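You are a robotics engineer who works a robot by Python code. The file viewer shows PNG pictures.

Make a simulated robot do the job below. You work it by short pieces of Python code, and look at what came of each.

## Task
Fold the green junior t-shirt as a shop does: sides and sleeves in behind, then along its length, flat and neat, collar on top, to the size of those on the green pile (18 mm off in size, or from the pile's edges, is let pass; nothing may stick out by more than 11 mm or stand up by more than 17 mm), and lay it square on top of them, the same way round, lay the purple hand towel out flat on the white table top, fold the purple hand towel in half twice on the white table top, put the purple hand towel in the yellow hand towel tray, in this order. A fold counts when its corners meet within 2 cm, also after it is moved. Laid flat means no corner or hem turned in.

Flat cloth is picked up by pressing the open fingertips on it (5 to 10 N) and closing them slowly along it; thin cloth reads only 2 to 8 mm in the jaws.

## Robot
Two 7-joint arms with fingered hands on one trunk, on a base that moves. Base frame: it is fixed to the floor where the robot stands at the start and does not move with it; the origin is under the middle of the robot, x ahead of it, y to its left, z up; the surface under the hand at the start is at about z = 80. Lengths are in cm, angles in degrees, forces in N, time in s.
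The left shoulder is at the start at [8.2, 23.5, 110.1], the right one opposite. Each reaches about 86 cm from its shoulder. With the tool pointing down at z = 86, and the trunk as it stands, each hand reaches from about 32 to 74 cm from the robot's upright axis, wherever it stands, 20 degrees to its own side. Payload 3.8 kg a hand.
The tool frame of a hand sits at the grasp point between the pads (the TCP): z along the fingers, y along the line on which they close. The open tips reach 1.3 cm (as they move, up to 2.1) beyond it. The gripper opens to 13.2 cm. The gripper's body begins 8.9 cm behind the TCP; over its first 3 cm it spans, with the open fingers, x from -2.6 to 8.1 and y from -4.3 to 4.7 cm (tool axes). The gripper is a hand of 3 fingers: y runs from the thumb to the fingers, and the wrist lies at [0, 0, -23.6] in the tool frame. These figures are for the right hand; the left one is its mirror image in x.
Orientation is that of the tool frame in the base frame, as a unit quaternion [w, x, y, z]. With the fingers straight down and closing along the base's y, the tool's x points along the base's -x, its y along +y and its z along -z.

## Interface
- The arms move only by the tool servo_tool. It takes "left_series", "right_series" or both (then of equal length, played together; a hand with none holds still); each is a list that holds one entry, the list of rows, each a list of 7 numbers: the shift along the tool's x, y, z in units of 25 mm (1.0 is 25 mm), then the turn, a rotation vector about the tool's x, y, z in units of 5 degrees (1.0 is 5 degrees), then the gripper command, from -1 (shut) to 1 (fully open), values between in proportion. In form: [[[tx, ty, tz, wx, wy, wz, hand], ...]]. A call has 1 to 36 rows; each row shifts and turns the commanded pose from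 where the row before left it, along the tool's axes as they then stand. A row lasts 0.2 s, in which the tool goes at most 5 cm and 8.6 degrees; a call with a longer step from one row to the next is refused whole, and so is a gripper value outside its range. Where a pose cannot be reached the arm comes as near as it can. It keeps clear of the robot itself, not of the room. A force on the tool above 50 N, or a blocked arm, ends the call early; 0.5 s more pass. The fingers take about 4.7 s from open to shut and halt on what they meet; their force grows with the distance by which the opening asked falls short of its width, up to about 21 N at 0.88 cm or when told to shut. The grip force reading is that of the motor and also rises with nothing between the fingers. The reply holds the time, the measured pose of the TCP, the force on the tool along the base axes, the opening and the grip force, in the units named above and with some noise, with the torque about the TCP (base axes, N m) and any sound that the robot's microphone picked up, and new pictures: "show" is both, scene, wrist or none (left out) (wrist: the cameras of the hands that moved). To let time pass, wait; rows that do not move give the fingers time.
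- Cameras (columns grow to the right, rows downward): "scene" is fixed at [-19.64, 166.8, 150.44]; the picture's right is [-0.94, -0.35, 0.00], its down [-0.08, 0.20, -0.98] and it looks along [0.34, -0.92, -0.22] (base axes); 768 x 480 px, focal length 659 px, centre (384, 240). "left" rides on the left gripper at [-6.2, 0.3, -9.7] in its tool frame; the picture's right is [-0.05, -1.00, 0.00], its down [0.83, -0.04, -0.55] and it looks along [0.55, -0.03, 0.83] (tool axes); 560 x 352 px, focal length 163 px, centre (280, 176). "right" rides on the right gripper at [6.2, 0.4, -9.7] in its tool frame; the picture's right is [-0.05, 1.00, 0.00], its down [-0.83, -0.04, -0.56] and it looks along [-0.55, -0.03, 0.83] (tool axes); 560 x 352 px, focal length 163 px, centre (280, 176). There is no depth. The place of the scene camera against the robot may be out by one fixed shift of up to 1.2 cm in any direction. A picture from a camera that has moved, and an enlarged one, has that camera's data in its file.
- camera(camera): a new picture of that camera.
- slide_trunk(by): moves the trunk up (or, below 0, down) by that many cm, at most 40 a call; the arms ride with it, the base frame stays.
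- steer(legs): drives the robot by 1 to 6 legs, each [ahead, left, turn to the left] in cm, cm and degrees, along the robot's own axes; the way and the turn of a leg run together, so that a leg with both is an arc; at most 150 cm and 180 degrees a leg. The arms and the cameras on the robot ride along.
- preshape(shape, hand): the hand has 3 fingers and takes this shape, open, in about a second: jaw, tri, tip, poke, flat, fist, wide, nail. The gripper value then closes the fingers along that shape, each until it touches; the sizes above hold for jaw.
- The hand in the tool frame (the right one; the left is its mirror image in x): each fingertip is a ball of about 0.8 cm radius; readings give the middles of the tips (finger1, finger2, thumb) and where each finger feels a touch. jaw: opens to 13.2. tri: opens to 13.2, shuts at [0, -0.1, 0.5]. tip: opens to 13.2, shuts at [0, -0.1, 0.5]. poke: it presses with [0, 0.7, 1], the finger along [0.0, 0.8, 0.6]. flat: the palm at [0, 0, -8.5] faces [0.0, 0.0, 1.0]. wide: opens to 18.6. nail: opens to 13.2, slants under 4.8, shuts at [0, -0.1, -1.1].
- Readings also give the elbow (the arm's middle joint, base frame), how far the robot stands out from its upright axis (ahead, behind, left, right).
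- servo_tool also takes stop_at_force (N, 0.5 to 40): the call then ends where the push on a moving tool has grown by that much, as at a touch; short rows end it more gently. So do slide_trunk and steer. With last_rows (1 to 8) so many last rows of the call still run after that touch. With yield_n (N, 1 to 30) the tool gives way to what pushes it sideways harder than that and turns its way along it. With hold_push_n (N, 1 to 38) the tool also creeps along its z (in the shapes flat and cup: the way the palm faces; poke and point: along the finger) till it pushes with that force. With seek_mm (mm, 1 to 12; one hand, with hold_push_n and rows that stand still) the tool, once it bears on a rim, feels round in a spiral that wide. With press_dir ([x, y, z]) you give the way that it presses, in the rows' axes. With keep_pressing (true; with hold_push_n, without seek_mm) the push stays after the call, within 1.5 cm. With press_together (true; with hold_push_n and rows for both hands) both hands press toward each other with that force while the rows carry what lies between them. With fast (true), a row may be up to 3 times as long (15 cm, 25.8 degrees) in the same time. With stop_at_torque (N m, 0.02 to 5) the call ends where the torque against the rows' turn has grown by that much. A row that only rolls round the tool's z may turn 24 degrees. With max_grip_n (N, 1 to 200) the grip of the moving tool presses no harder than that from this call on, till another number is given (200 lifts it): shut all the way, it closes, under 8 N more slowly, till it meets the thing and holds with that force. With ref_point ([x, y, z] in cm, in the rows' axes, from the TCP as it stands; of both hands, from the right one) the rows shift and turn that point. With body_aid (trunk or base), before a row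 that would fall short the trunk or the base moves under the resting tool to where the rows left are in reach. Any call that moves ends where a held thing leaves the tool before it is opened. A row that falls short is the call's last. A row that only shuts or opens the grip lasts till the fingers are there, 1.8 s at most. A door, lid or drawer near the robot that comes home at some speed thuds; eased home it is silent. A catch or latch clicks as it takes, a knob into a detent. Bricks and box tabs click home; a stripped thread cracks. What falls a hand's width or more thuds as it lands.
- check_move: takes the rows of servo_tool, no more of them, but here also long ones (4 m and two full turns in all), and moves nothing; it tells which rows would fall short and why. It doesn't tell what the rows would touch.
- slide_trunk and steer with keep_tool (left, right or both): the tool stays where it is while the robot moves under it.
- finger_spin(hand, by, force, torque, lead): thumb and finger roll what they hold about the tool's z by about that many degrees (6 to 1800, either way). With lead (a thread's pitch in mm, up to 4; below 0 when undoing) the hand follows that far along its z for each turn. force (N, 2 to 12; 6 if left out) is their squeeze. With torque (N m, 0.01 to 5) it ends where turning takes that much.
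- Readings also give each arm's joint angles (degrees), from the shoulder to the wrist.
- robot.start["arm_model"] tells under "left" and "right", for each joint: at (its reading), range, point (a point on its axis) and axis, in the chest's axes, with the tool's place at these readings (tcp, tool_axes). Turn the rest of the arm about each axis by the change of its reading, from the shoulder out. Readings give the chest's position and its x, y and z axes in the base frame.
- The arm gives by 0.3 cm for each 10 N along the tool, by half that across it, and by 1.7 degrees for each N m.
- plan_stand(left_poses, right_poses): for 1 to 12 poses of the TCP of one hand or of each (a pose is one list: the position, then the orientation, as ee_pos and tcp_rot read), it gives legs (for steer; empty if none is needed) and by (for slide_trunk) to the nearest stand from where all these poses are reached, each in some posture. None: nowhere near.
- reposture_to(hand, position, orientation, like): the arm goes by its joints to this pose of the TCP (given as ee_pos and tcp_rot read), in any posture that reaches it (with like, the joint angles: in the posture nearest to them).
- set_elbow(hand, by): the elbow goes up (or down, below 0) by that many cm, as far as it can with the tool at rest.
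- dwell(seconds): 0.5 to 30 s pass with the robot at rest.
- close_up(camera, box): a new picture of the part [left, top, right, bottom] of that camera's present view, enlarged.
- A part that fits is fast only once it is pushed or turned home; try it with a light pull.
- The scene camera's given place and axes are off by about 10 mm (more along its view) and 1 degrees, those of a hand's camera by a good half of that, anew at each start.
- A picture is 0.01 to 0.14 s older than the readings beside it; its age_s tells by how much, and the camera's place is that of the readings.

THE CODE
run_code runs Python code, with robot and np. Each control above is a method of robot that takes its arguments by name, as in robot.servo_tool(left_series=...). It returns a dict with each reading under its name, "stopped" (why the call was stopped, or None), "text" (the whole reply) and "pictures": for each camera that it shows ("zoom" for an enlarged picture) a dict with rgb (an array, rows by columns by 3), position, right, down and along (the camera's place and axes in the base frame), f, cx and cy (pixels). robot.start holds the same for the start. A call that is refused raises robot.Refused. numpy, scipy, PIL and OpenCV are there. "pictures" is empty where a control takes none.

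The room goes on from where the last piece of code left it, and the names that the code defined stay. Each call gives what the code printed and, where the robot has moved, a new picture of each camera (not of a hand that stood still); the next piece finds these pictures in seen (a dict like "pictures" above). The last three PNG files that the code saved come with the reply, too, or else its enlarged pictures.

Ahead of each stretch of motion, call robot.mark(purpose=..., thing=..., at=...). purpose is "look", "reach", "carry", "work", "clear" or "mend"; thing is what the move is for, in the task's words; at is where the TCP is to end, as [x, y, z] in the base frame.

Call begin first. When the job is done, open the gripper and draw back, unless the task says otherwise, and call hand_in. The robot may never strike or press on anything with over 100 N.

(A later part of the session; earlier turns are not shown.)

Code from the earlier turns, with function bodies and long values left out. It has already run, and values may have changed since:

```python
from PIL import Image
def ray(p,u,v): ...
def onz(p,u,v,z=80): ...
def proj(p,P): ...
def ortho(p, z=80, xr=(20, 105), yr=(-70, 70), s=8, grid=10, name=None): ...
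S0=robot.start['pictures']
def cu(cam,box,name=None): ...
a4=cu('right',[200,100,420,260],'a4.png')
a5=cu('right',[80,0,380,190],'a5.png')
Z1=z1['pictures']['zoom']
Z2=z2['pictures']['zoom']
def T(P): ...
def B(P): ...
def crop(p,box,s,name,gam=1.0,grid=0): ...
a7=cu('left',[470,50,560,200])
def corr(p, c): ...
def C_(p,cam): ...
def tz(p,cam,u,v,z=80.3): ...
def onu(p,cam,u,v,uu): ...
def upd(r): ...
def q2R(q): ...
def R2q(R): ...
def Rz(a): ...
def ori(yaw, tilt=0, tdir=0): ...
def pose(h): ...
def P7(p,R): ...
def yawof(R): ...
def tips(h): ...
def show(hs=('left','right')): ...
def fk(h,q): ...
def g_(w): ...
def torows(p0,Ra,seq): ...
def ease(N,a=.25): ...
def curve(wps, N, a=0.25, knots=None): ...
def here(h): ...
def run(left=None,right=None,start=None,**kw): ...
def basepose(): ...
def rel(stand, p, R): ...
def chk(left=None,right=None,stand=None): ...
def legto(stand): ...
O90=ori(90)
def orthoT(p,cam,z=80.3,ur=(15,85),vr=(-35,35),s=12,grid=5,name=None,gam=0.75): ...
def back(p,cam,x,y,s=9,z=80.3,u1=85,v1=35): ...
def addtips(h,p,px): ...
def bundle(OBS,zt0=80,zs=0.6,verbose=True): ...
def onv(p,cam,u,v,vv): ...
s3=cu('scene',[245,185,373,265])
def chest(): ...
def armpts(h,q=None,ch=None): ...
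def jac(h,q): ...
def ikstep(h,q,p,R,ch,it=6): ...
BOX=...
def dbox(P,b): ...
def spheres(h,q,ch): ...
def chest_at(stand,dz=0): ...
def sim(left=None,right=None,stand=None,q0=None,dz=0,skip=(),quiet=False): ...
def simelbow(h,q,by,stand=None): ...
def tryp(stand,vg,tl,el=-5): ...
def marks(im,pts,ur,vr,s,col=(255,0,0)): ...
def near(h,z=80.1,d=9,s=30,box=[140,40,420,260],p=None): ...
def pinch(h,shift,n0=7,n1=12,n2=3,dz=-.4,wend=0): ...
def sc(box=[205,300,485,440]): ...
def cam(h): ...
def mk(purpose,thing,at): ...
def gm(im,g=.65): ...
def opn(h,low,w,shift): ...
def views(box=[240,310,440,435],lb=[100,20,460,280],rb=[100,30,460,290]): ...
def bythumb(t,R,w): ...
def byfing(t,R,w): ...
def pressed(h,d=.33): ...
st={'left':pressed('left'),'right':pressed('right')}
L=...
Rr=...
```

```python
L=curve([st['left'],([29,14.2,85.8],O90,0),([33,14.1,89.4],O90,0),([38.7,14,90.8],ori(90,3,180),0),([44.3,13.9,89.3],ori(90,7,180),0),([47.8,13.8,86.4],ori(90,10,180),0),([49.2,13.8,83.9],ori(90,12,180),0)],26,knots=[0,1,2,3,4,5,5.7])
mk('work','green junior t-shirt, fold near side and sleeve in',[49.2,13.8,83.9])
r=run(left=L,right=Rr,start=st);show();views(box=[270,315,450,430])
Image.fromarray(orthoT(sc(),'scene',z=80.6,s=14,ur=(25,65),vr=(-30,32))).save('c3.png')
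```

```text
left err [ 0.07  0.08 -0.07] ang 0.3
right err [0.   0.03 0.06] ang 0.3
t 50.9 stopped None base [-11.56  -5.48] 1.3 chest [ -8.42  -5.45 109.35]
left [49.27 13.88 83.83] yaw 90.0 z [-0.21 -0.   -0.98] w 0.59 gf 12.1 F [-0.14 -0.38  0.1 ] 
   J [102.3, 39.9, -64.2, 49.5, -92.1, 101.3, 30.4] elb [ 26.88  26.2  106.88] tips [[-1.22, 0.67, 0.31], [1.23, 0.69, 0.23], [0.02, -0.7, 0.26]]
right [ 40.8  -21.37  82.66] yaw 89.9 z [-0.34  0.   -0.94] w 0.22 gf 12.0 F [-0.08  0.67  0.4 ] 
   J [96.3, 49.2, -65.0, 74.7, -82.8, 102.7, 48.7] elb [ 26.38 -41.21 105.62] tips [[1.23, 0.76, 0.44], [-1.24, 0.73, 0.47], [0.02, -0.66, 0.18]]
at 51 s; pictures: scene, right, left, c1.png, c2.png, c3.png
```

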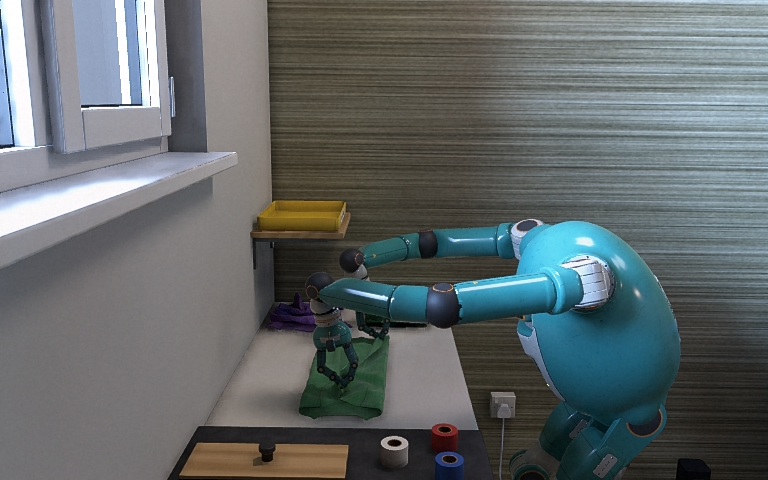

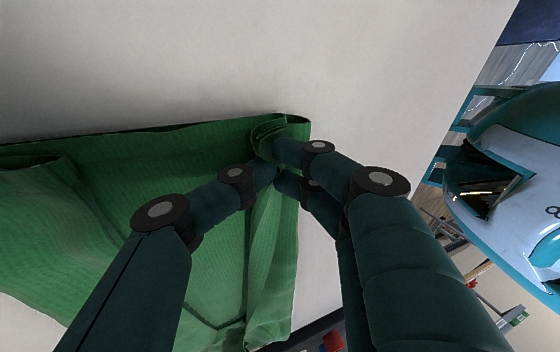

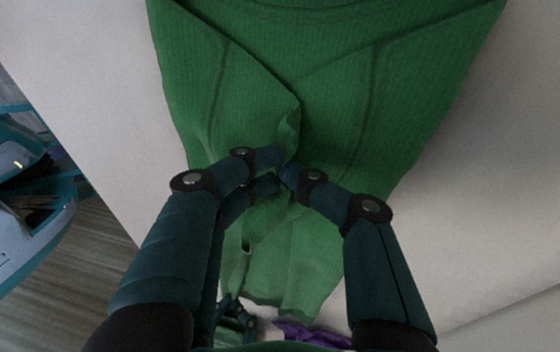

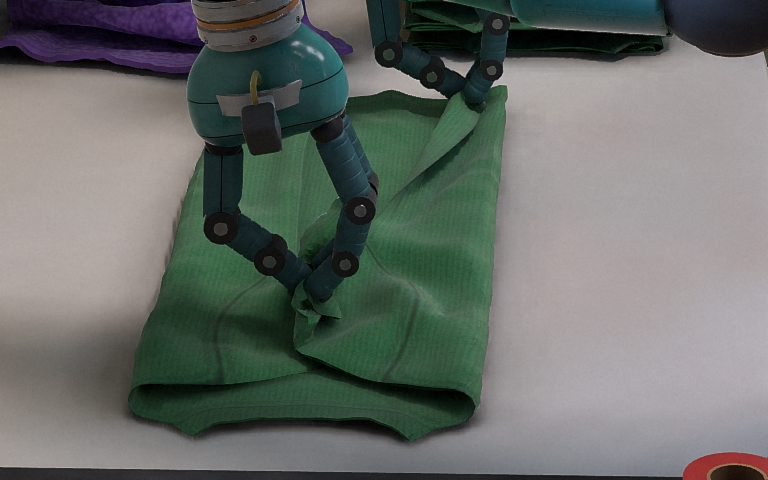

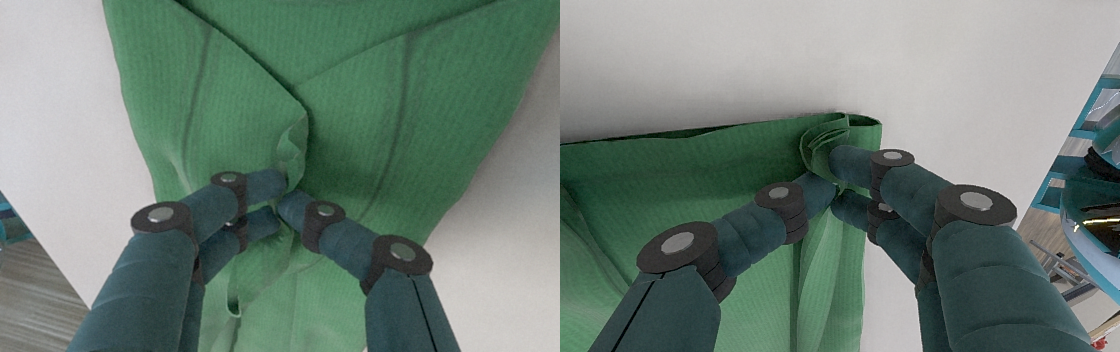

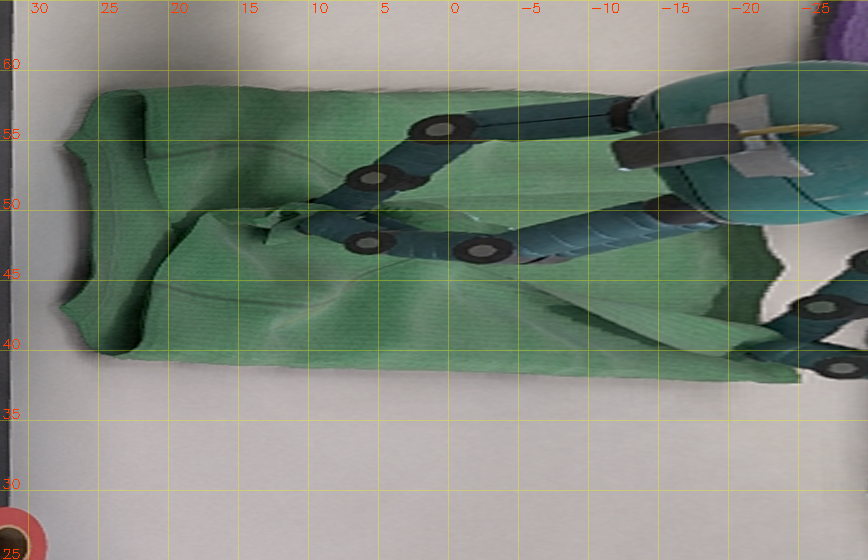

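```python
mk('clear','green junior t-shirt, let go of near flap',[50,13.8,84])
L=curve([here('left'),([49.5,13.8,83.5],ori(90,12,180),0.6),byfing([47.2,13.8,84.0],ori(90,10,180),3.0),byfing([45.8,13.6,83.6],ori(90,4,180),5)],12,knots=[0,.5,2,3])
Rr=curve([here('right'),([40.9,-21.4,82.5],ori(90,20,180),0.6),byfing([38.7,-21.4,83.2],ori(90,16,180),2.8),byfing([37.4,-21.2,82.7],ori(90,5,180),4.6)],12,knots=[0,.5,2,3])
r=run(left=L,right=Rr);show();views(box=[290,315,418,425],lb=[160,60,400,300],rb=[170,70,410,300])
print(tips('left'),tips('right'))
```

```text
left err [-0.02  0.04  0.08] ang 0.2
right err [ 0.04 -0.03  0.  ] ang 0.3
t 53.7 stopped None base [-11.56  -5.48] 1.3 chest [ -8.43  -5.45 109.35]
left [49.11 13.64 83.97] yaw 90.1 z [-0.07  0.   -1.  ] w 4.85 gf 0.1 F [0.13 0.06 0.  ] 
   J [99.6, 46.3, -63.3, 65.4, -95.0, 95.5, 38.8] elb [ 25.65  29.83 106.71] tips [[-1.2, 3.18, 0.55], [1.17, 3.39, 0.51], [0.02, -3.43, 0.52]]
right [ 40.58 -21.23  82.95] yaw 90.0 z [-0.09  0.   -1.  ] w 4.54 gf 0.0 F [-0.22 -0.03 -0.4 ] 
   J [94.1, 56.8, -63.7, 93.6, -91.3, 93.4, 58.3] elb [ 24.53 -45.11 106.3 ] tips [[1.27, 3.01, 0.41], [-1.21, 2.99, 0.55], [0.01, -3.22, 0.38]]
[[45.89 14.83 83.65]
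 [45.69 12.46 83.7 ]
 [52.49 13.63 83.21]] [[ 37.54 -22.5   82.81]
 [ 37.55 -20.02  82.68]
 [ 43.75 -21.24  82.28]]
at 54 s; pictures: scene, right, left, c1.png, c2.png
```

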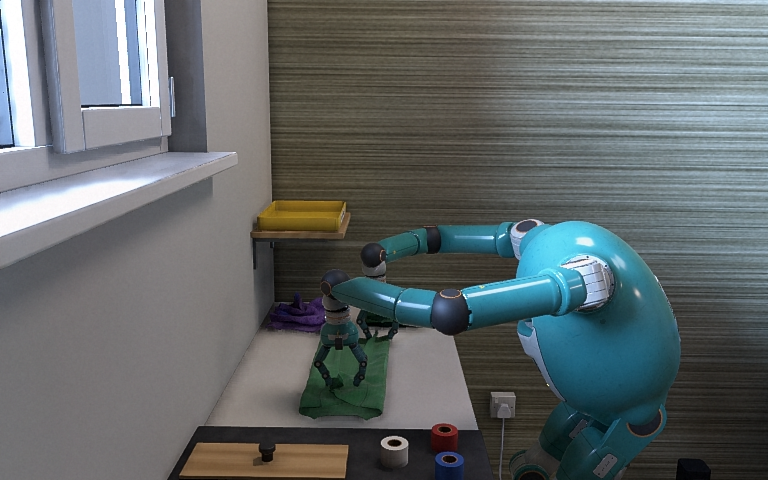

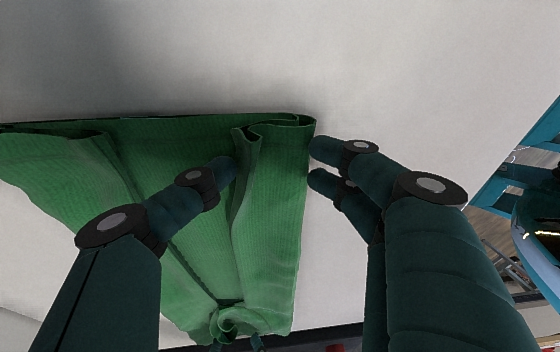

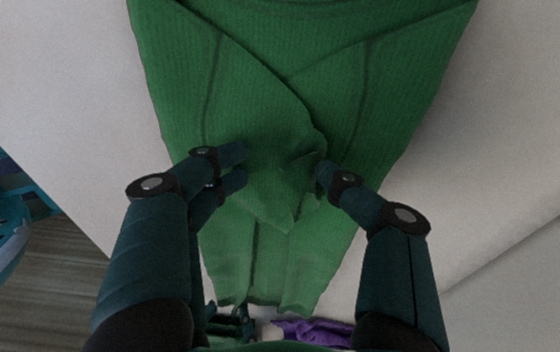

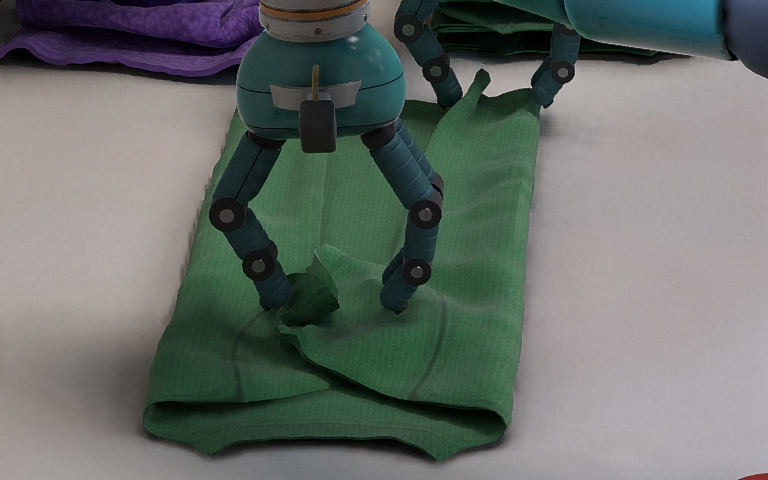

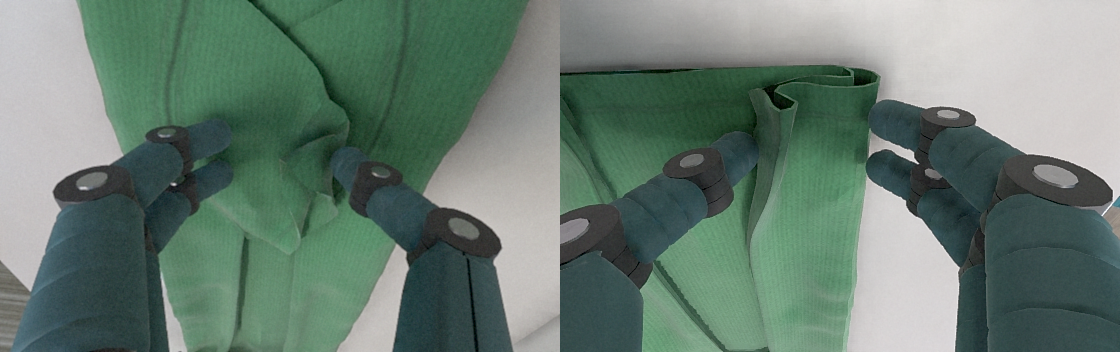

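```python
mk('work','green junior t-shirt, brush the near flap flat',[59,13.6,84])
Ot=ori(90,14,0)
L=curve([here('left'),byfing([47.8,13.4,82.9],ori(90,8,0),4.8),byfing([52,13.4,82.6],Ot,4.5),byfing([56,13.6,82.3],Ot,4.2),byfing([57,13.6,85],Ot,4.0)],20,knots=[0,1,2.3,3.6,4.4])
Rr=curve([here('right'),byfing([39.6,-21.2,82.3],ori(90,8,0),4.4),byfing([42.5,-21.2,81.9],Ot,4),byfing([46,-21.2,81.6],Ot,3.8),byfing([46.8,-20.5,84.3],Ot,3.6)],20,knots=[0,1,2.3,3.6,4.4])
sim(left=L,right=Rr)
r=run(left=L,right=Rr);show();views(box=[280,315,408,425],lb=[0,0,400,330],rb=[170,40,560,330])
```

```text
left ikerr 0.0 q [ 104.   41.  -63.   52. -105.   81.   31.] elb [ 26.9   26.48 107.87] {} 
    qmin [  97.   41.  -64.   52. -107.   79.   31.] qmax [104.  51. -63.  77. -95.  95.  45.]
right ikerr 0.0 q [  97.   56.  -64.   91. -106.   85.   58.] elb [ 25.17 -44.13 107.42] {'shelf': (5.4, 19, 'fore')} 
    qmin [  93.   56.  -65.   91. -108.   82.   58.] qmax [ 97.  60. -64. 103. -92.  93.  65.]
  arm-arm (27.8, 4, 'fore', 'fore')
left err [ 0.01 -0.06  0.01] ang 0.3
right err [-0.01  0.03 -0.01] ang 0.5
t 58.2 stopped None base [-11.55  -5.48] 1.3 chest [ -8.41  -5.46 109.35]
left [59.61 13.54 86.19] yaw 89.8 z [ 0.24  0.   -0.97] w 3.98 gf 0.0 F [ 0.   0.  -0.2] 
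   J [103.8, 40.9, -63.5, 51.8, -105.4, 81.2, 31.6] elb [ 26.94  26.38 107.91] tips [[-1.28, 2.84, 0.53], [1.19, 2.85, 0.45], [0.0, -2.98, 0.44]]
right [ 49.19 -20.47  85.42] yaw 90.1 z [ 0.24 -0.   -0.97] w 3.58 gf 0.0 F [-0.15 -0.69 -0.3 ] 
   J [96.9, 55.2, -63.7, 90.9, -106.2, 85.6, 57.8] elb [ 25.26 -43.97 107.29] tips [[1.18, 2.63, 0.52], [-1.2, 2.62, 0.5], [0.0, -2.68, 0.38]]
at 58 s; pictures: scene, right, left, c1.png, c2.png
```

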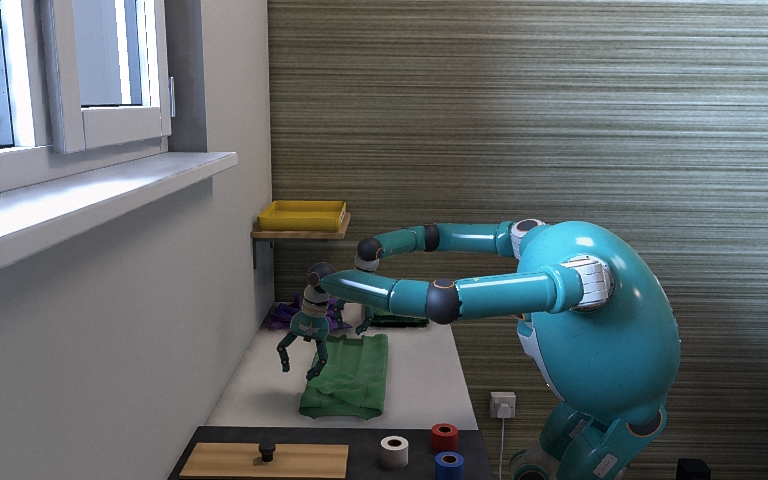

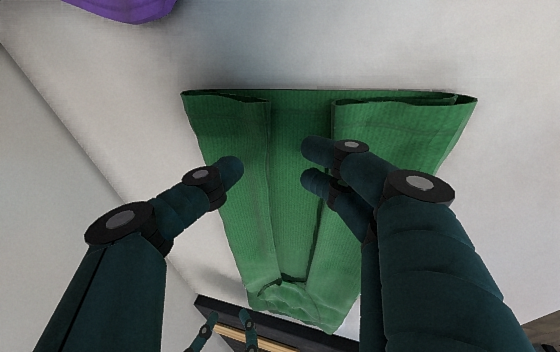

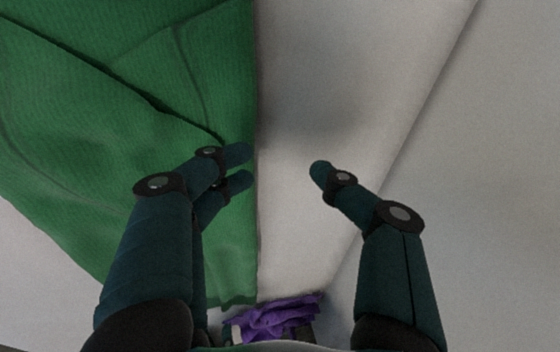

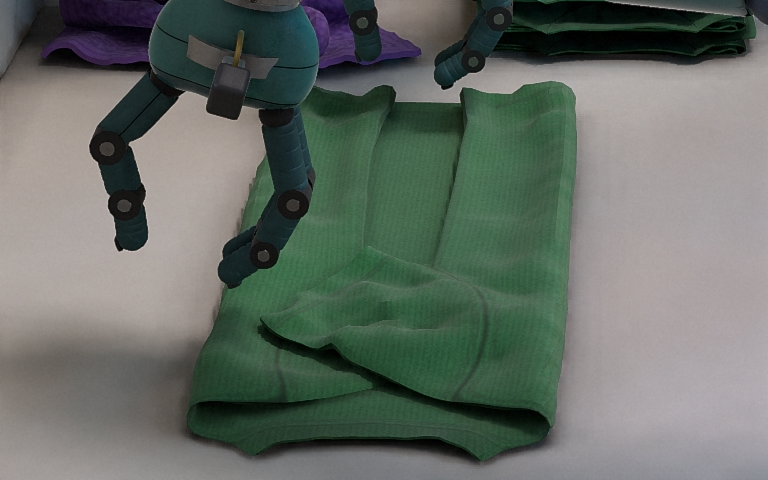

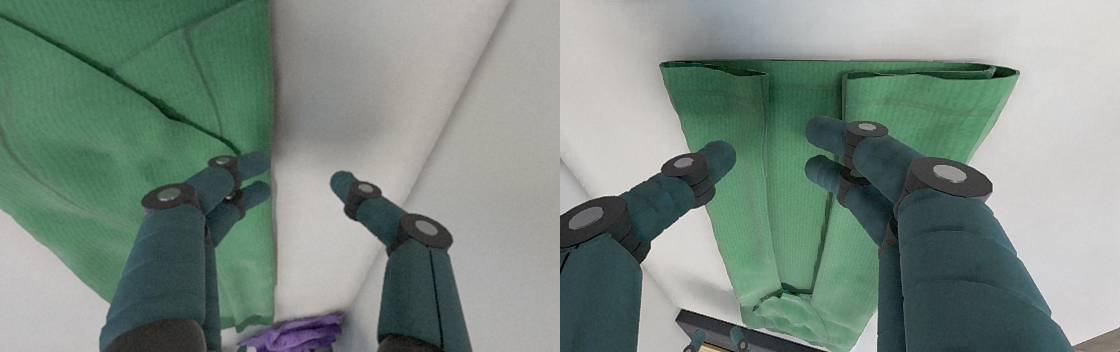

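```python
def tri(obs):
    A=np.zeros((3,3));b=np.zeros(3)
    for cam_,p,u,v in obs:
        q=C_(p,cam_);d=ray(q,u,v);d/=np.linalg.norm(d);M=np.eye(3)-np.outer(d,d);A+=M;b+=M@q['position']
    P=np.linalg.solve(A,b)
    return T(P),[round(float(np.linalg.norm(proj(C_(p,c),P)[0]-[u,v])*proj(C_(p,c),P)[1]/p['f']),2) for c,p,u,v in obs]
print('corner line, scene',onu(s3,'scene',161,100,78.3),onu(s3,'scene',160,440,78.3),onu(Z1,'scene',192,40,78.3))
print('corner line, right',onu(a4,'right',186,330,78.3),onu(S0['right'],'right',262,345,78.3))
print('tri',tri([('scene',Z1,193,81),('right',a4,187,320)]))
print('pile hem',tri([('scene',Z2,555,302),('left',a7,396,289)]),tri([('scene',Z2,553,224),('left',a7,453,314)]))
for zz in (84,84.5,85): print('pile fold corners',zz,tz(a5,'right',245,304,zz),tz(a5,'right',30,30,zz),tz(a5,'right',130,175,zz))
P3=sc()
Image.fromarray(orthoT(P3,'scene',z=80.4,s=14,ur=(30,65),vr=(-30,32))).save('c1.png')
Image.fromarray(np.hstack([orthoT(a5,'right',z=84.6,s=20,ur=(20,50),vr=(-64,-30),grid=2),orthoT(cam('right'),'right',z=80.4,s=20,ur=(33,63),vr=(-28,0),grid=2)])).save('c2.png')
w1=cu('scene',[340,270,520,420],'c3.png')
```

```text
corner line, scene [ 78.3  -62.35 114.81] [ 78.3  -58.94  95.56] [ 78.3  -62.08  84.75]
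corner line, right [ 78.3  -63.02  79.01] [ 78.3  -62.86  99.33]
tri (array([ 78.25, -62.91,  78.08]), [0.43, 0.47])
pile hem (array([ 25.69, -35.24,  79.88]), [0.21, 0.26]) (array([ 25.9 , -35.39,  83.85]), [0.18, 0.25])
pile fold corners 84 [ 45.01 -57.3   84.  ] [ 25.71 -57.73  84.  ] [ 33.34 -58.43  84.  ]
pile fold corners 84.5 [ 44.84 -56.96  84.5 ] [ 25.95 -57.38  84.5 ] [ 33.41 -58.07  84.5 ]
pile fold corners 85 [ 44.66 -56.63  85.  ] [ 26.19 -57.04  85.  ] [ 33.49 -57.72  85.  ]
at 58 s; pictures: c1.png, c2.png, c3.png
```

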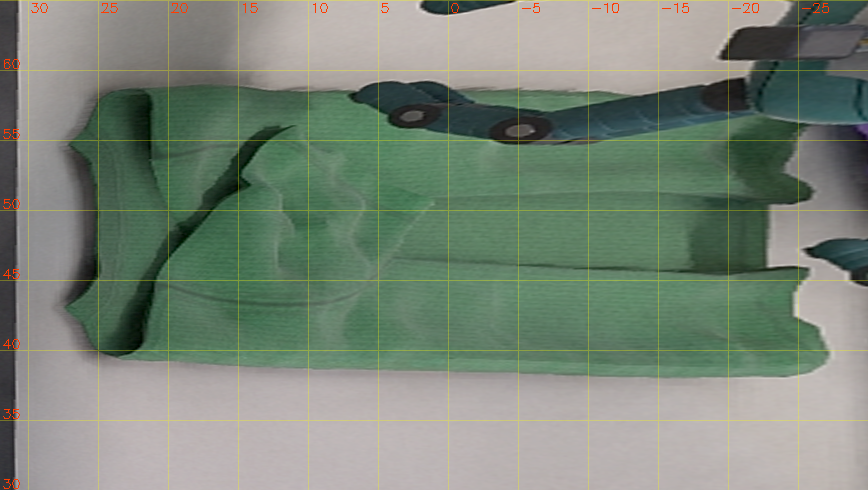

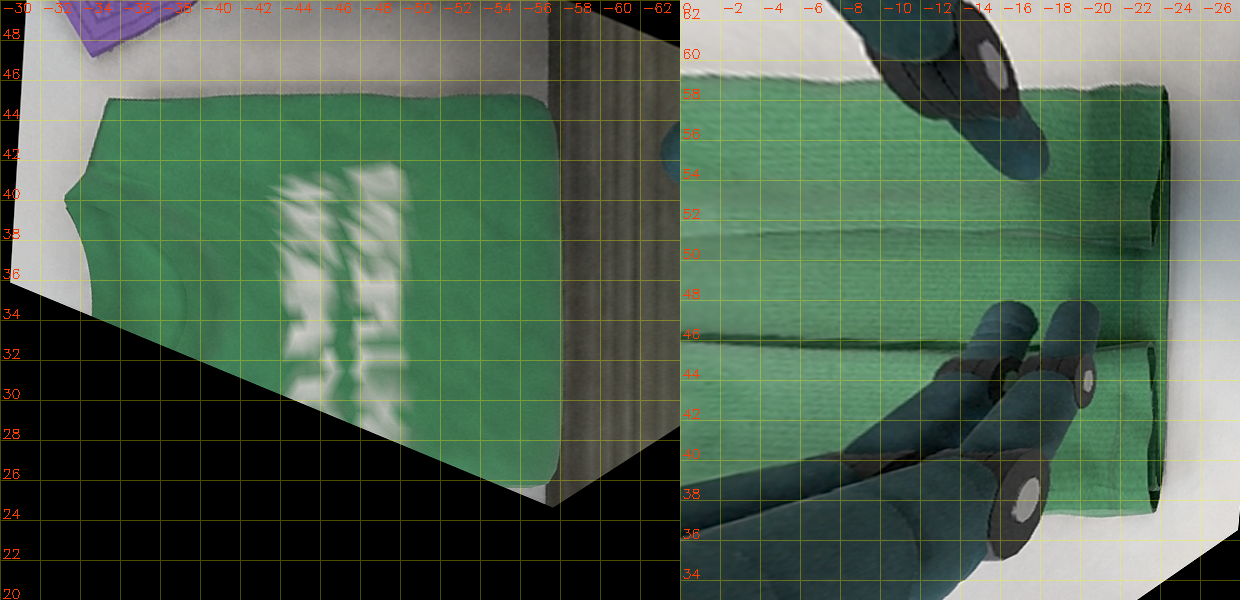

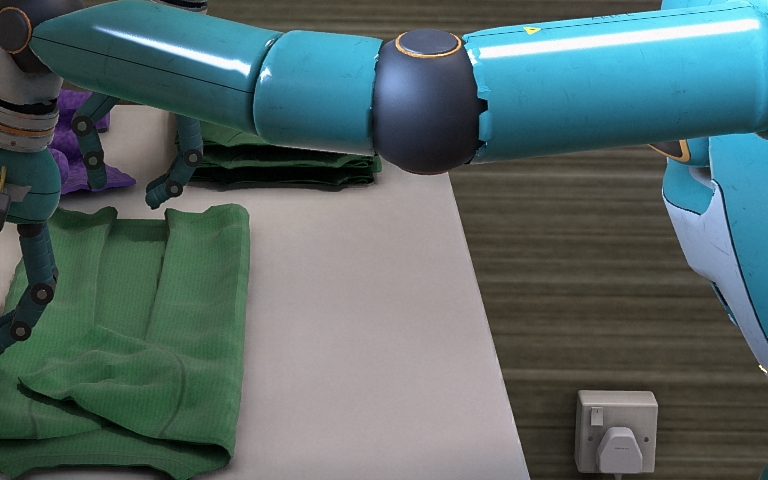

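```python
BOX['rwall']=([-200,-100,0],[100,-62.3,300])
O180=ori(180)
Sa=(0,-6,3);Sb=(0,11,3)
uL,uR=41.3,53.6
pre={h:rel(Sa,[u,-9,87],O180) for h,u in(('left',uL),('right',uR))}
print(pre['left'][0],pre['right'][0])
L=curve([here('left'),([45,8,89],ori(130),3.7),(*pre['left'],3.4)],18);Rr=curve([here('right'),([45,-17,87],ori(130),3.5),(*pre['right'],3.4)],18)
o=sim(left=L,right=Rr)
def both(f): return dict(left=f(uL),right=f(uR))
o=sim(**both(lambda u:curve([([u,-9,87],O180,3),([u,-14,83.3],O180,3),([u,-21,82.6],O180,3),([u,-19,81.3],O180,3)],12)),stand=Sa,q0=o)
o=sim(**both(lambda u:curve([([u,-19,81.3],O180,0),([u,-17.8,84.5],ori(180,10,-90),0),([u,-14,91],ori(180,12,-90),0),([u,-7.5,97],ori(180,12,-90),0)],12)),stand=Sa,q0=o)
o=sim(**both(lambda u:curve([([u,9.5,97],ori(180,12,-90),0),([u,18,91],ori(180,12,-90),0),([u,23.3,84.5],ori(180,12,-90),0),([u,31,84],ori(180,12,90),0)],12)),stand=Sb,q0=o)
o=sim(**both(lambda u:curve([([u,31,84],ori(180,12,90),0),([u,15,90],ori(180,25,90),0),([u,3,82],ori(180,35,90),0),([u,8,97],ori(180,10,90),0),([u,10,110],O180,0)],20)),stand=Sb,q0=o)
```

```text
[29.64 -9.7  87.  ] [ 41.94 -10.07  87.  ]
left ikerr 0.0 q [  98.   25.  -56.  101. -102.  107.  172.] elb [ 27.17  18.93 102.33] {} 
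    qmin [  98.   25.  -64.   53. -105.   82.   33.] qmax [104.  48. -56. 102. -95. 107. 172.]
right ikerr 0.0 q [105.  43. -67.  87. -93.  95. -20.] elb [ 28.17 -36.53 108.45] {'shelf': (5.3, 2, 'fore')} 
    qmin [  97.   43.  -67.   85. -106.   86.  -20.] qmax [105.  55. -64.  91. -93.  95.  57.]
  arm-arm (3.8, 17, 'fore', 'fore')
left ikerr 0.0 q [  91.    2.  -51.   81. -124.  111.  171.] elb [34.32  8.67 95.95] {} 
    qmin [  91.   -0.  -56.   77. -124.  108.  171.] qmax [  98.   24.  -51.  101. -103.  111.  172.]
right ikerr 0.0 q [ 95.  56. -67.  96. -96.  88. -27.] elb [ 37.46 -44.14 106.2 ] {'shelf': (-0.4, 1, 'fore'), 'bracket': (1.7, 8, 'fore'), 'tray': (1.9, 7, 'fore')} 
    qmin [ 95.  43. -67.  88. -96.  88. -29.] qmax [104.  59. -66.  97. -93.  94. -20.]
  arm-arm (3.0, 8, 'fore', 'fore')
left ikerr 0.0 q [103.  35. -47. 107. -89. 103. 172.] elb [ 38.17  24.35 107.48] {} 
    qmin [  87.    3.  -50.   82. -124.  103.  171.] qmax [103.  35. -42. 107. -89. 112. 172.]
right ikerr 0.0 q [125.  36. -79.  75. -81. 103. -21.] elb [ 40.41 -29.36 118.28] {'shelf': (-1.3, 3, 'fore'), 'bracket': (2.9, 0, 'fore'), 'tray': (0.9, 4, 'fore')} 
    qmin [ 95.  36. -79.  75. -97.  89. -27.] qmax [125.  56. -67.  95. -81. 104. -21.]
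  arm-arm (3.2, 0, 'fore', 'fore')
left ikerr 0.0 q [ 91.  59. -62. 120. -98. 105. 167.] elb [ 31.99  54.49 105.8 ] {} 
    qmin [ 80.  36. -62. 108. -99.  94. 164.] qmax [103.  59. -46. 121. -88. 105. 172.]
right ikerr 0.0 q [115.  10. -77.  50. -85.  76. -24.] elb [ 39.     0.04 108.81] {} 
    qmin [115.   7. -85.  43. -86.  76. -26.] qmax [125.  36. -77.  75. -81. 103. -21.]
  arm-arm (3.3, 7, 'fore', 'fore')
left ikerr 0.0 q [158.  41. -99.  90. -45.  85. 160.] elb [ 29.15  37.33 134.08] {} 
    qmin [  93.   -8. -121.   57.  -98.   70.  160.] qmax [160.  59. -64. 120. -41. 105. 172.]
right ikerr 0.0 q [137.  42. -78.  68. -68. 104. -28.] elb [ 37.86 -13.98 125.17] {'shelf': (3.6, 11, 'fore'), 'tray': (5.9, 11, 'fore')} 
    qmin [ 86.  12. -78.  52. -85.  58. -43.] qmax [137.  65. -64.  98. -68. 105. -19.]
  arm-arm (2.2, 9, 'fore', 'fore')
at 58 s; pictures: none, as the robot has not moved
```

```python
O0=ori(0)
uL,uR=54.3,41.5
for Sa,Sb in(((-2,-7,-8),(-2,12,-8)),((-4,-9,-4),(-4,12,-4))):
    print('=====',Sa,Sb)
    pre={h:rel(Sa,[u,-15,87],O0) for h,u in(('left',uL),('right',uR))}
    print(pre['left'][0],pre['right'][0])
    L=curve([here('left'),(*pre['left'],3.4)],18);Rr=curve([here('right'),(*pre['right'],3.4)],18)
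    o=sim(left=L,right=Rr)
    o=sim(**both(lambda u:curve([([u,-15,87],O0,3),([u,-21,82.6],O0,3),([u,-19,81.3],O0,3)],12)),stand=Sa,q0=o)
    o=sim(**both(lambda u:curve([([u,-19,81.3],O0,0),([u,-17.8,84.5],ori(0,3,-90),0),([u,-14,91],ori(0,5,-90),0),([u,-8.5,96],ori(0,8,-90),0)],12)),stand=Sa,q0=o)
    o=sim(**both(lambda u:curve([([u,10.5,96],ori(0,8,-90),0),([u,18,91],ori(0,10,-90),0),([u,23.3,84.5],ori(0,12,-90),0),([u,31,84],ori(0,0,90),0)],12)),stand=Sb,q0=o)
```

```text
===== (-2, -7, -8) (-2, 12, -8)
[45.3  -4.28 87.  ] [32.67 -6.34 87.  ]
left ikerr 0.0 q [109.  30. -67.  69. -95.  94. -20.] elb [ 28.01  20.04 108.57] {} 
    qmin [ 104.   30.  -67.   52. -105.   81.  -20.] qmax [109.  41. -64.  69. -95.  94.  31.]
right ikerr 0.0 q [ 97.  37. -57. 105. -98. 104. 167.] elb [ 27.94 -35.09 103.82] {'shelf': (5.6, 0, 'fore')} 
    qmin [  97.   37.  -64.   91. -106.   86.   59.] qmax [ 98.  55. -57. 105. -98. 104. 167.]
  arm-arm (4.2, 17, 'fore', 'fore')
left ikerr 0.0 q [107.  21. -70.  59. -98.  89. -23.] elb [ 40.14   7.33 105.87] {'shelf': (1.8, 5, 'fore'), 'bracket': (3.5, 7, 'fore'), 'tray': (3.8, 5, 'fore')} 
    qmin [107.  18. -70.  53. -98.  89. -24.] qmax [110.  30. -67.  68. -95.  94. -21.]
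right ikerr 0.0 q [  86.   41.  -55.  107. -106.  103.  161.] elb [ 29.46 -45.77  99.16] {} 
    qmin [  86.   38.  -57.  105. -106.  102.  160.] qmax [ 96.  45. -54. 109. -98. 104. 167.]
  arm-arm (3.9, 6, 'fore', 'fore')
left ikerr 0.0 q [109.  46. -58.  83. -87.  97. -21.] elb [ 40.88  20.42 111.79] {'shelf': (4.6, 0, 'fore'), 'bracket': (5.9, 0, 'fore')} 
    qmin [107.  22. -70.  59. -98.  89. -22.] qmax [109.  46. -58.  83. -87.  97. -20.]
right ikerr 0.0 q [127.  30. -76.  91. -77.  98. 170.] elb [ 33.69 -34.07 118.48] {} 
    qmin [  87.   30.  -76.   91. -106.   98.  162.] qmax [127.  40. -55. 107. -77. 105. 171.]
  arm-arm (4.0, 0, 'fore', 'fore')
left ikerr 0.0 q [ 89.  70. -60.  97. -93.  90. -35.] elb [ 34.78  53.66 107.81] {} 
    qmin [ 88.  47. -60.  83. -93.  84. -35.] qmax [108.  70. -56.  97. -87.  97. -21.]
right ikerr 0.0 q [ 137.   -6. -104.   52.  -55.   70.  160.] elb [ 29.27   5.05 116.08] {} 
    qmin [ 129.   -6. -107.   52.  -75.   70.  160.] qmax [139.  30. -80.  90. -55.  95. 170.]
  arm-arm (2.7, 11, 'fore', 'fore')
===== (-4, -9, -4) (-4, 12, -4)
[47.05 -6.07 87.  ] [34.31 -7.25 87.  ]
left ikerr 0.0 q [110.  25. -68.  60. -96.  94. -29.] elb [ 28.06  16.97 108.86] {} 
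    qmin [ 104.   25.  -68.   52. -105.   81.  -29.] qmax [110.  41. -64.  62. -96.  94.  31.]
right ikerr 0.0 q [ 96.  38. -56. 103. -99. 104. 168.] elb [ 27.82 -35.64 103.78] {'shelf': (5.6, 0, 'fore')} 
    qmin [  96.   38.  -64.   91. -106.   86.   59.] qmax [ 98.  55. -56. 103. -99. 104. 168.]
  arm-arm (3.5, 17, 'fore', 'fore')
left ikerr 0.0 q [109.  16. -70.  48. -98.  88. -31.] elb [ 36.29   4.84 106.22] {'shelf': (1.8, 5, 'fore'), 'bracket': (3.5, 7, 'fore'), 'tray': (3.8, 5, 'fore')} 
    qmin [109.  12. -70.  41. -98.  88. -33.] qmax [112.  25. -68.  59. -96.  94. -29.]
right ikerr 0.0 q [  85.   41.  -53.  105. -107.  104.  162.] elb [ 29.79 -45.84  98.79] {} 
    qmin [  85.   39.  -56.  103. -107.  103.  161.] qmax [ 96.  45. -53. 107. -99. 104. 167.]
  arm-arm (2.9, 7, 'fore', 'fore')
left ikerr 0.0 q [111.  41. -59.  73. -88.  98. -29.] elb [ 37.42  18.36 112.05] {'shelf': (4.6, 0, 'fore'), 'bracket': (5.9, 0, 'fore')} 
    qmin [109.  16. -70.  49. -98.  88. -31.] qmax [111.  41. -59.  73. -88.  98. -28.]
right ikerr 0.0 q [126.  31. -76.  87. -78.  99. 170.] elb [ 33.61 -34.03 117.96] {} 
    qmin [  86.   31.  -76.   87. -107.   99.  162.] qmax [126.  41. -53. 105. -78. 105. 171.]
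  arm-arm (3.2, 0, 'fore', 'fore')
left ikerr 0.0 q [ 94.  61. -62.  87. -94.  91. -40.] elb [ 32.86  51.85 107.24] {} 
    qmin [ 93.  39. -62.  72. -94.  86. -40.] qmax [112.  61. -58.  87. -89.  97. -29.]
right ikerr 0.0 q [ 134.   -2. -104.   52.  -58.   71.  160.] elb [ 29.36   4.87 115.65] {} 
    qmin [ 127.   -2. -105.   52.  -76.   71.  160.] qmax [136.  34. -79.  90. -58.  97. 169.]
  arm-arm (2.0, 11, 'fore', 'fore')
at 58 s; pictures: none, as the robot has not moved
```

```python
Sa=(-2,-7,-8);Sb=(-2,12,-8);YR=10
OL,OR_=ori(0),ori(YR)
preL=rel(Sa,[54.3,-14,87],OL);preR=rel(Sa,[41.3,-15,87],OR_)
L=curve([here('left'),(*preL,3.4)],14);Rr=curve([here('right'),(*preR,3.4)],14)
r=chk(left=L,right=Rr)
if 'every row is in reach' in r['text']:
    mk('reach','green junior t-shirt, hem',[54.3,-21,81.5])
    r=run(left=L,right=Rr)
    if not r['stopped']:
        r=upd(robot.steer(legs=[legto(Sa)]));print(r['stopped'])
    show()
    Image.fromarray(np.hstack([orthoT(cam('left'),'left',z=80.2,s=14,ur=(30,65),vr=(-30,10),grid=5),orthoT(cam('right'),'right',z=80.2,s=14,ur=(30,65),vr=(-30,10),grid=5)])).save('c2.png')
    Image.fromarray(orthoT(sc(),'scene',z=80.1,s=14,ur=(30,65),vr=(-30,32))).save('c1.png')
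```

```text
every row is in reach
left fingertips at the last pose, as now bent (base frame): [[43.2, 15.4, 86.5], [41.1, 14.2, 86.5], [45.0, 9.7, 86.6]]
right fingertips at the last pose, as now bent (base frame): [[30.1, 6.3, 86.5], [32.0, 7.9, 86.5], [34.4, 3.0, 86.6]]
left err [-0.01 -0.02  0.02] ang 0.4
right err [-0.03  0.01 -0.06] ang 0.4
None
t 62.8 stopped None base [-2.72 -7.67] -8.0 chest [  0.88  -8.31 109.33]
left [ 54.07 -14.85  86.94] yaw 0.1 z [-0.01 -0.   -1.  ] w 3.38 gf 0.1 F [ 0.25 -0.2   0.1 ] 
   J [108.0, 32.2, -66.9, 70.9, -94.7, 94.6, -20.3] elb [ 40.97  12.02 108.5 ] tips [[-1.25, 2.48, 0.53], [1.16, 2.51, 0.53], [0.04, -2.66, 0.42]]
right [ 41.06 -15.86  86.9 ] yaw 10.3 z [ 0.    0.01 -1.  ] w 3.46 gf 0.1 F [-0.31  0.32  0.4 ] 
   J [98.6, 38.8, -59.3, 105.7, -96.8, 101.4, 157.5] elb [ 31.91 -43.83 104.9 ] tips [[1.18, 2.63, 0.52], [-1.17, 2.55, 0.43], [0.04, -2.62, 0.37]]
at 63 s; pictures: scene, right, left, c2.png, c1.png
```

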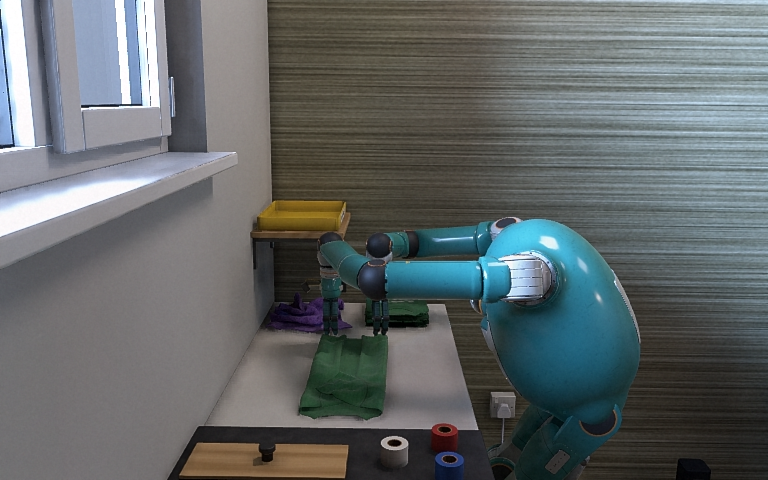

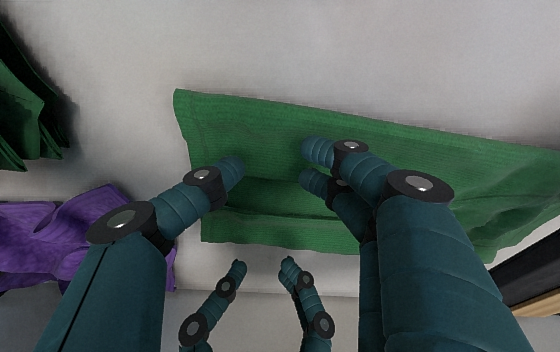

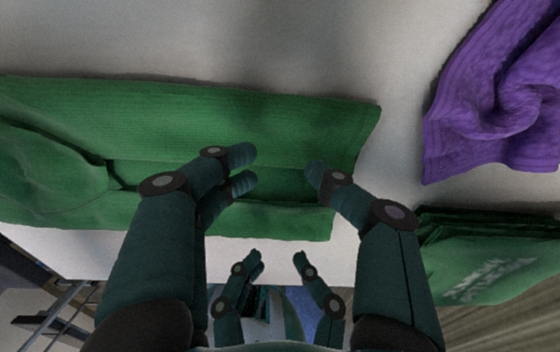

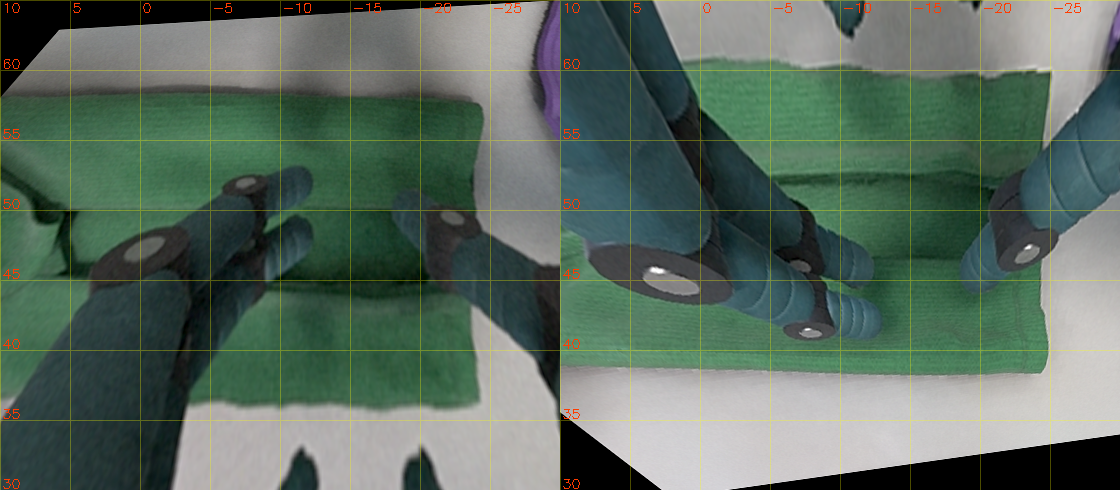

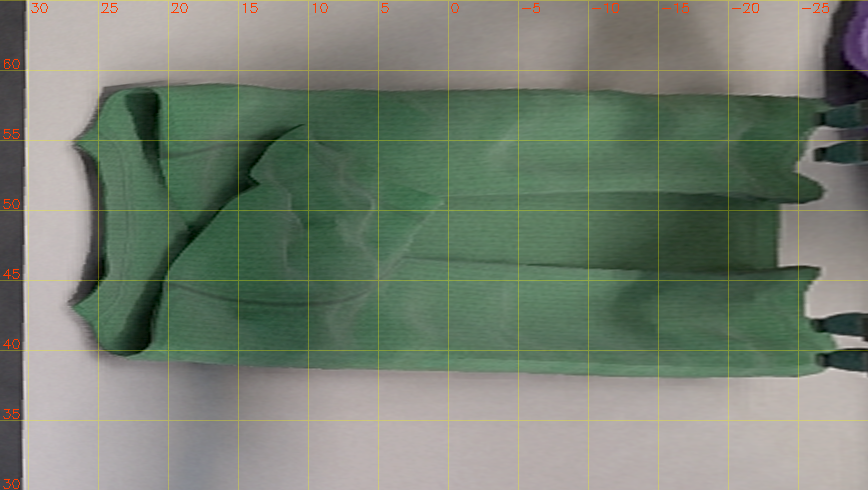

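```python
L=curve([here('left'),([54.2,-17.5,83.8],OL,3.4),([54.3,-20.5,82.9],OL,3.4)],7);Rr=curve([here('right'),([41.2,-18.5,83.8],OR_,3.4),([41.2,-20.9,82.9],OR_,3.4)],7)
sim(left=L,right=Rr)
r=run(left=L,right=Rr);show()
Image.fromarray(np.hstack([near('left',z=80.5),near('right',z=80.5)])).save('c1.png')
```

```text
left ikerr 0.0 q [108.  20. -69.  57. -98.  90. -23.] elb [ 39.82   5.67 106.76] {'shelf': (2.4, 6, 'fore'), 'bracket': (3.9, 6, 'fore'), 'tray': (4.5, 6, 'fore')} 
    qmin [107.  20. -69.  57. -98.  90. -23.] qmax [108.  32. -67.  70. -95.  94. -20.]
right ikerr 0.0 q [  92.   46.  -60.  109. -100.   98.  152.] elb [ 29.52 -48.21 103.01] {} 
    qmin [  92.   39.  -61.  106. -100.   98.  152.] qmax [ 98.  46. -60. 109. -97. 101. 157.]
  arm-arm (4.4, 6, 'fore', 'fore')
left err [-0.04 -0.03  0.09] ang 0.2
right err [0.03 0.03 0.05] ang 0.3
t 64.5 stopped None base [-2.69 -7.67] -8.0 chest [  0.84  -8.29 109.34]
left [ 54.26 -20.53  82.99] yaw 0.2 z [ 0. -0. -1.] w 3.38 gf 0.1 F [ 0.19 -0.07  0.  ] 
   J [108.5, 20.5, -69.6, 56.8, -97.5, 90.2, -23.0] elb [ 39.76   5.74 106.82] tips [[-1.25, 2.48, 0.53], [1.16, 2.51, 0.53], [0.04, -2.66, 0.42]]
right [ 41.23 -20.87  82.95] yaw 10.2 z [ 0. -0. -1.] w 3.46 gf 0.1 F [-0.76 -0.04  0.3 ] 
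   J [92.4, 45.7, -60.4, 108.8, -100.2, 97.9, 152.2] elb [ 29.52 -48.09 102.99] tips [[1.18, 2.63, 0.52], [-1.17, 2.55, 0.43], [0.04, -2.62, 0.37]]
at 64 s; pictures: scene, right, left, c1.png
```

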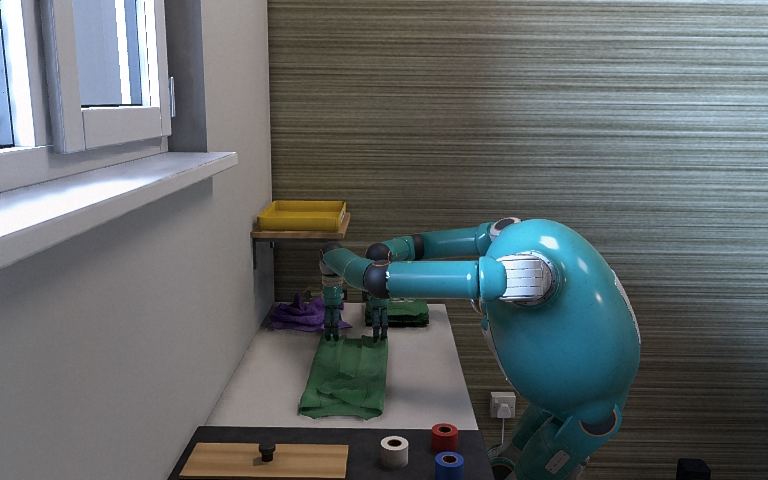

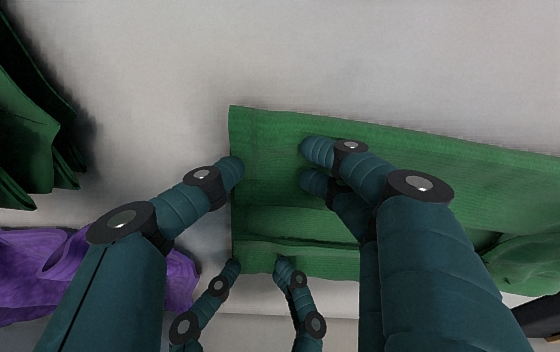

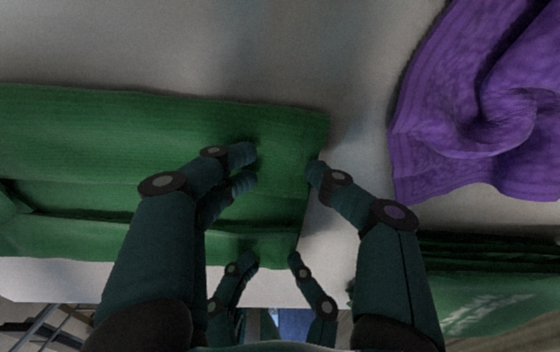

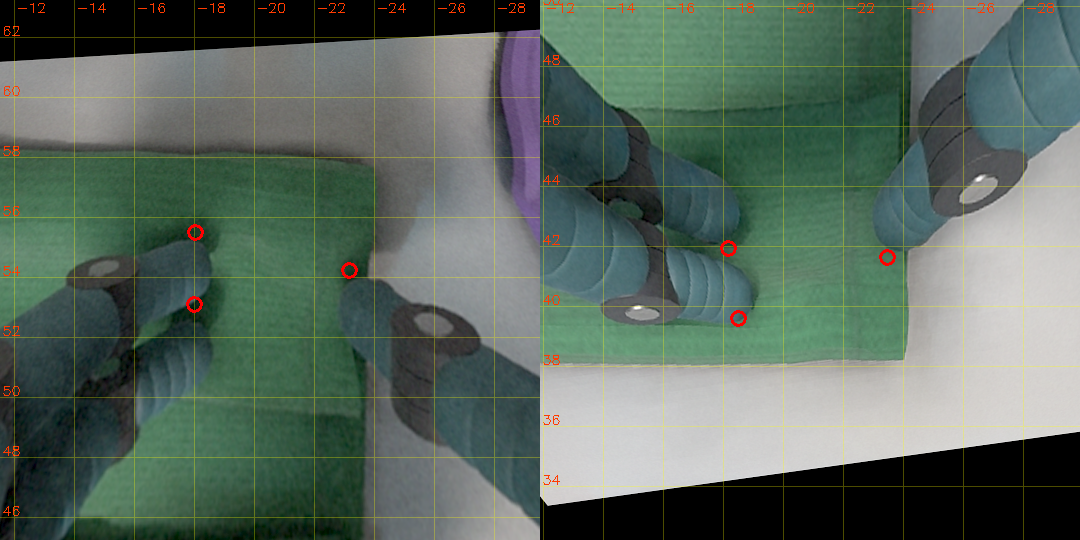

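```python
def pinch2(h,d0,shift,n0=7,n1=12,n2=3,wend=0):
    p,R,w=here(h);shift=np.array(shift,float);d0=np.array(d0,float)
    s=[(p+d0*min(1,(i+1)/2),R,w) for i in range(n0)];p=s[-1][0]
    s+=[(p+shift*(i+1)/n1,R,w+(wend-w)*(i+1)/n1) for i in range(n1)]
    return s+[s[-1]]*n2
r=run(left=pinch2('left',[0,.3,-.8],[0,2.0,0]),right=pinch2('right',[0,.2,-.8],[-.3,2.0,0]),hold_push_n=7,max_grip_n=16)
show();views(box=[290,305,418,385],lb=[170,80,410,300],rb=[160,80,400,300])
Image.fromarray(orthoT(sc(),'scene',z=80.1,s=14,ur=(30,65),vr=(-30,32))).save('c3.png')
```

```text
left err [-0.06 -0.06 -0.9 ] ang 0.2
right err [-0.07 -0.03 -0.67] ang 0.3
t 69.2 stopped None base [-2.69 -7.68] -8.0 chest [  0.76  -8.29 109.34]
left [ 54.2  -18.29  81.29] yaw 0.1 z [ 0. -0. -1.] w 1.17 gf 15.5 F [-0.74 -1.75  6.2 ] 
   J [105.6, 24.6, -70.1, 62.4, -98.2, 88.7, -22.1] elb [ 40.29   8.34 105.8 ] tips [[-1.17, 0.9, 0.31], [1.18, 0.86, 0.31], [-0.01, -1.03, 0.21]]
right [ 40.86 -18.7   81.48] yaw 10.1 z [ 0.01 -0.   -1.  ] w 0.91 gf 15.7 F [ 0.73 -2.08  7.2 ] 
   J [92.1, 42.0, -62.1, 107.7, -102.7, 97.3, 154.5] elb [ 30.15 -46.4  102.01] tips [[1.24, 0.84, 0.39], [-1.18, 0.8, 0.41], [0.04, -1.03, 0.2]]
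at 69 s; pictures: scene, right, left, c1.png, c2.png, c3.png
```

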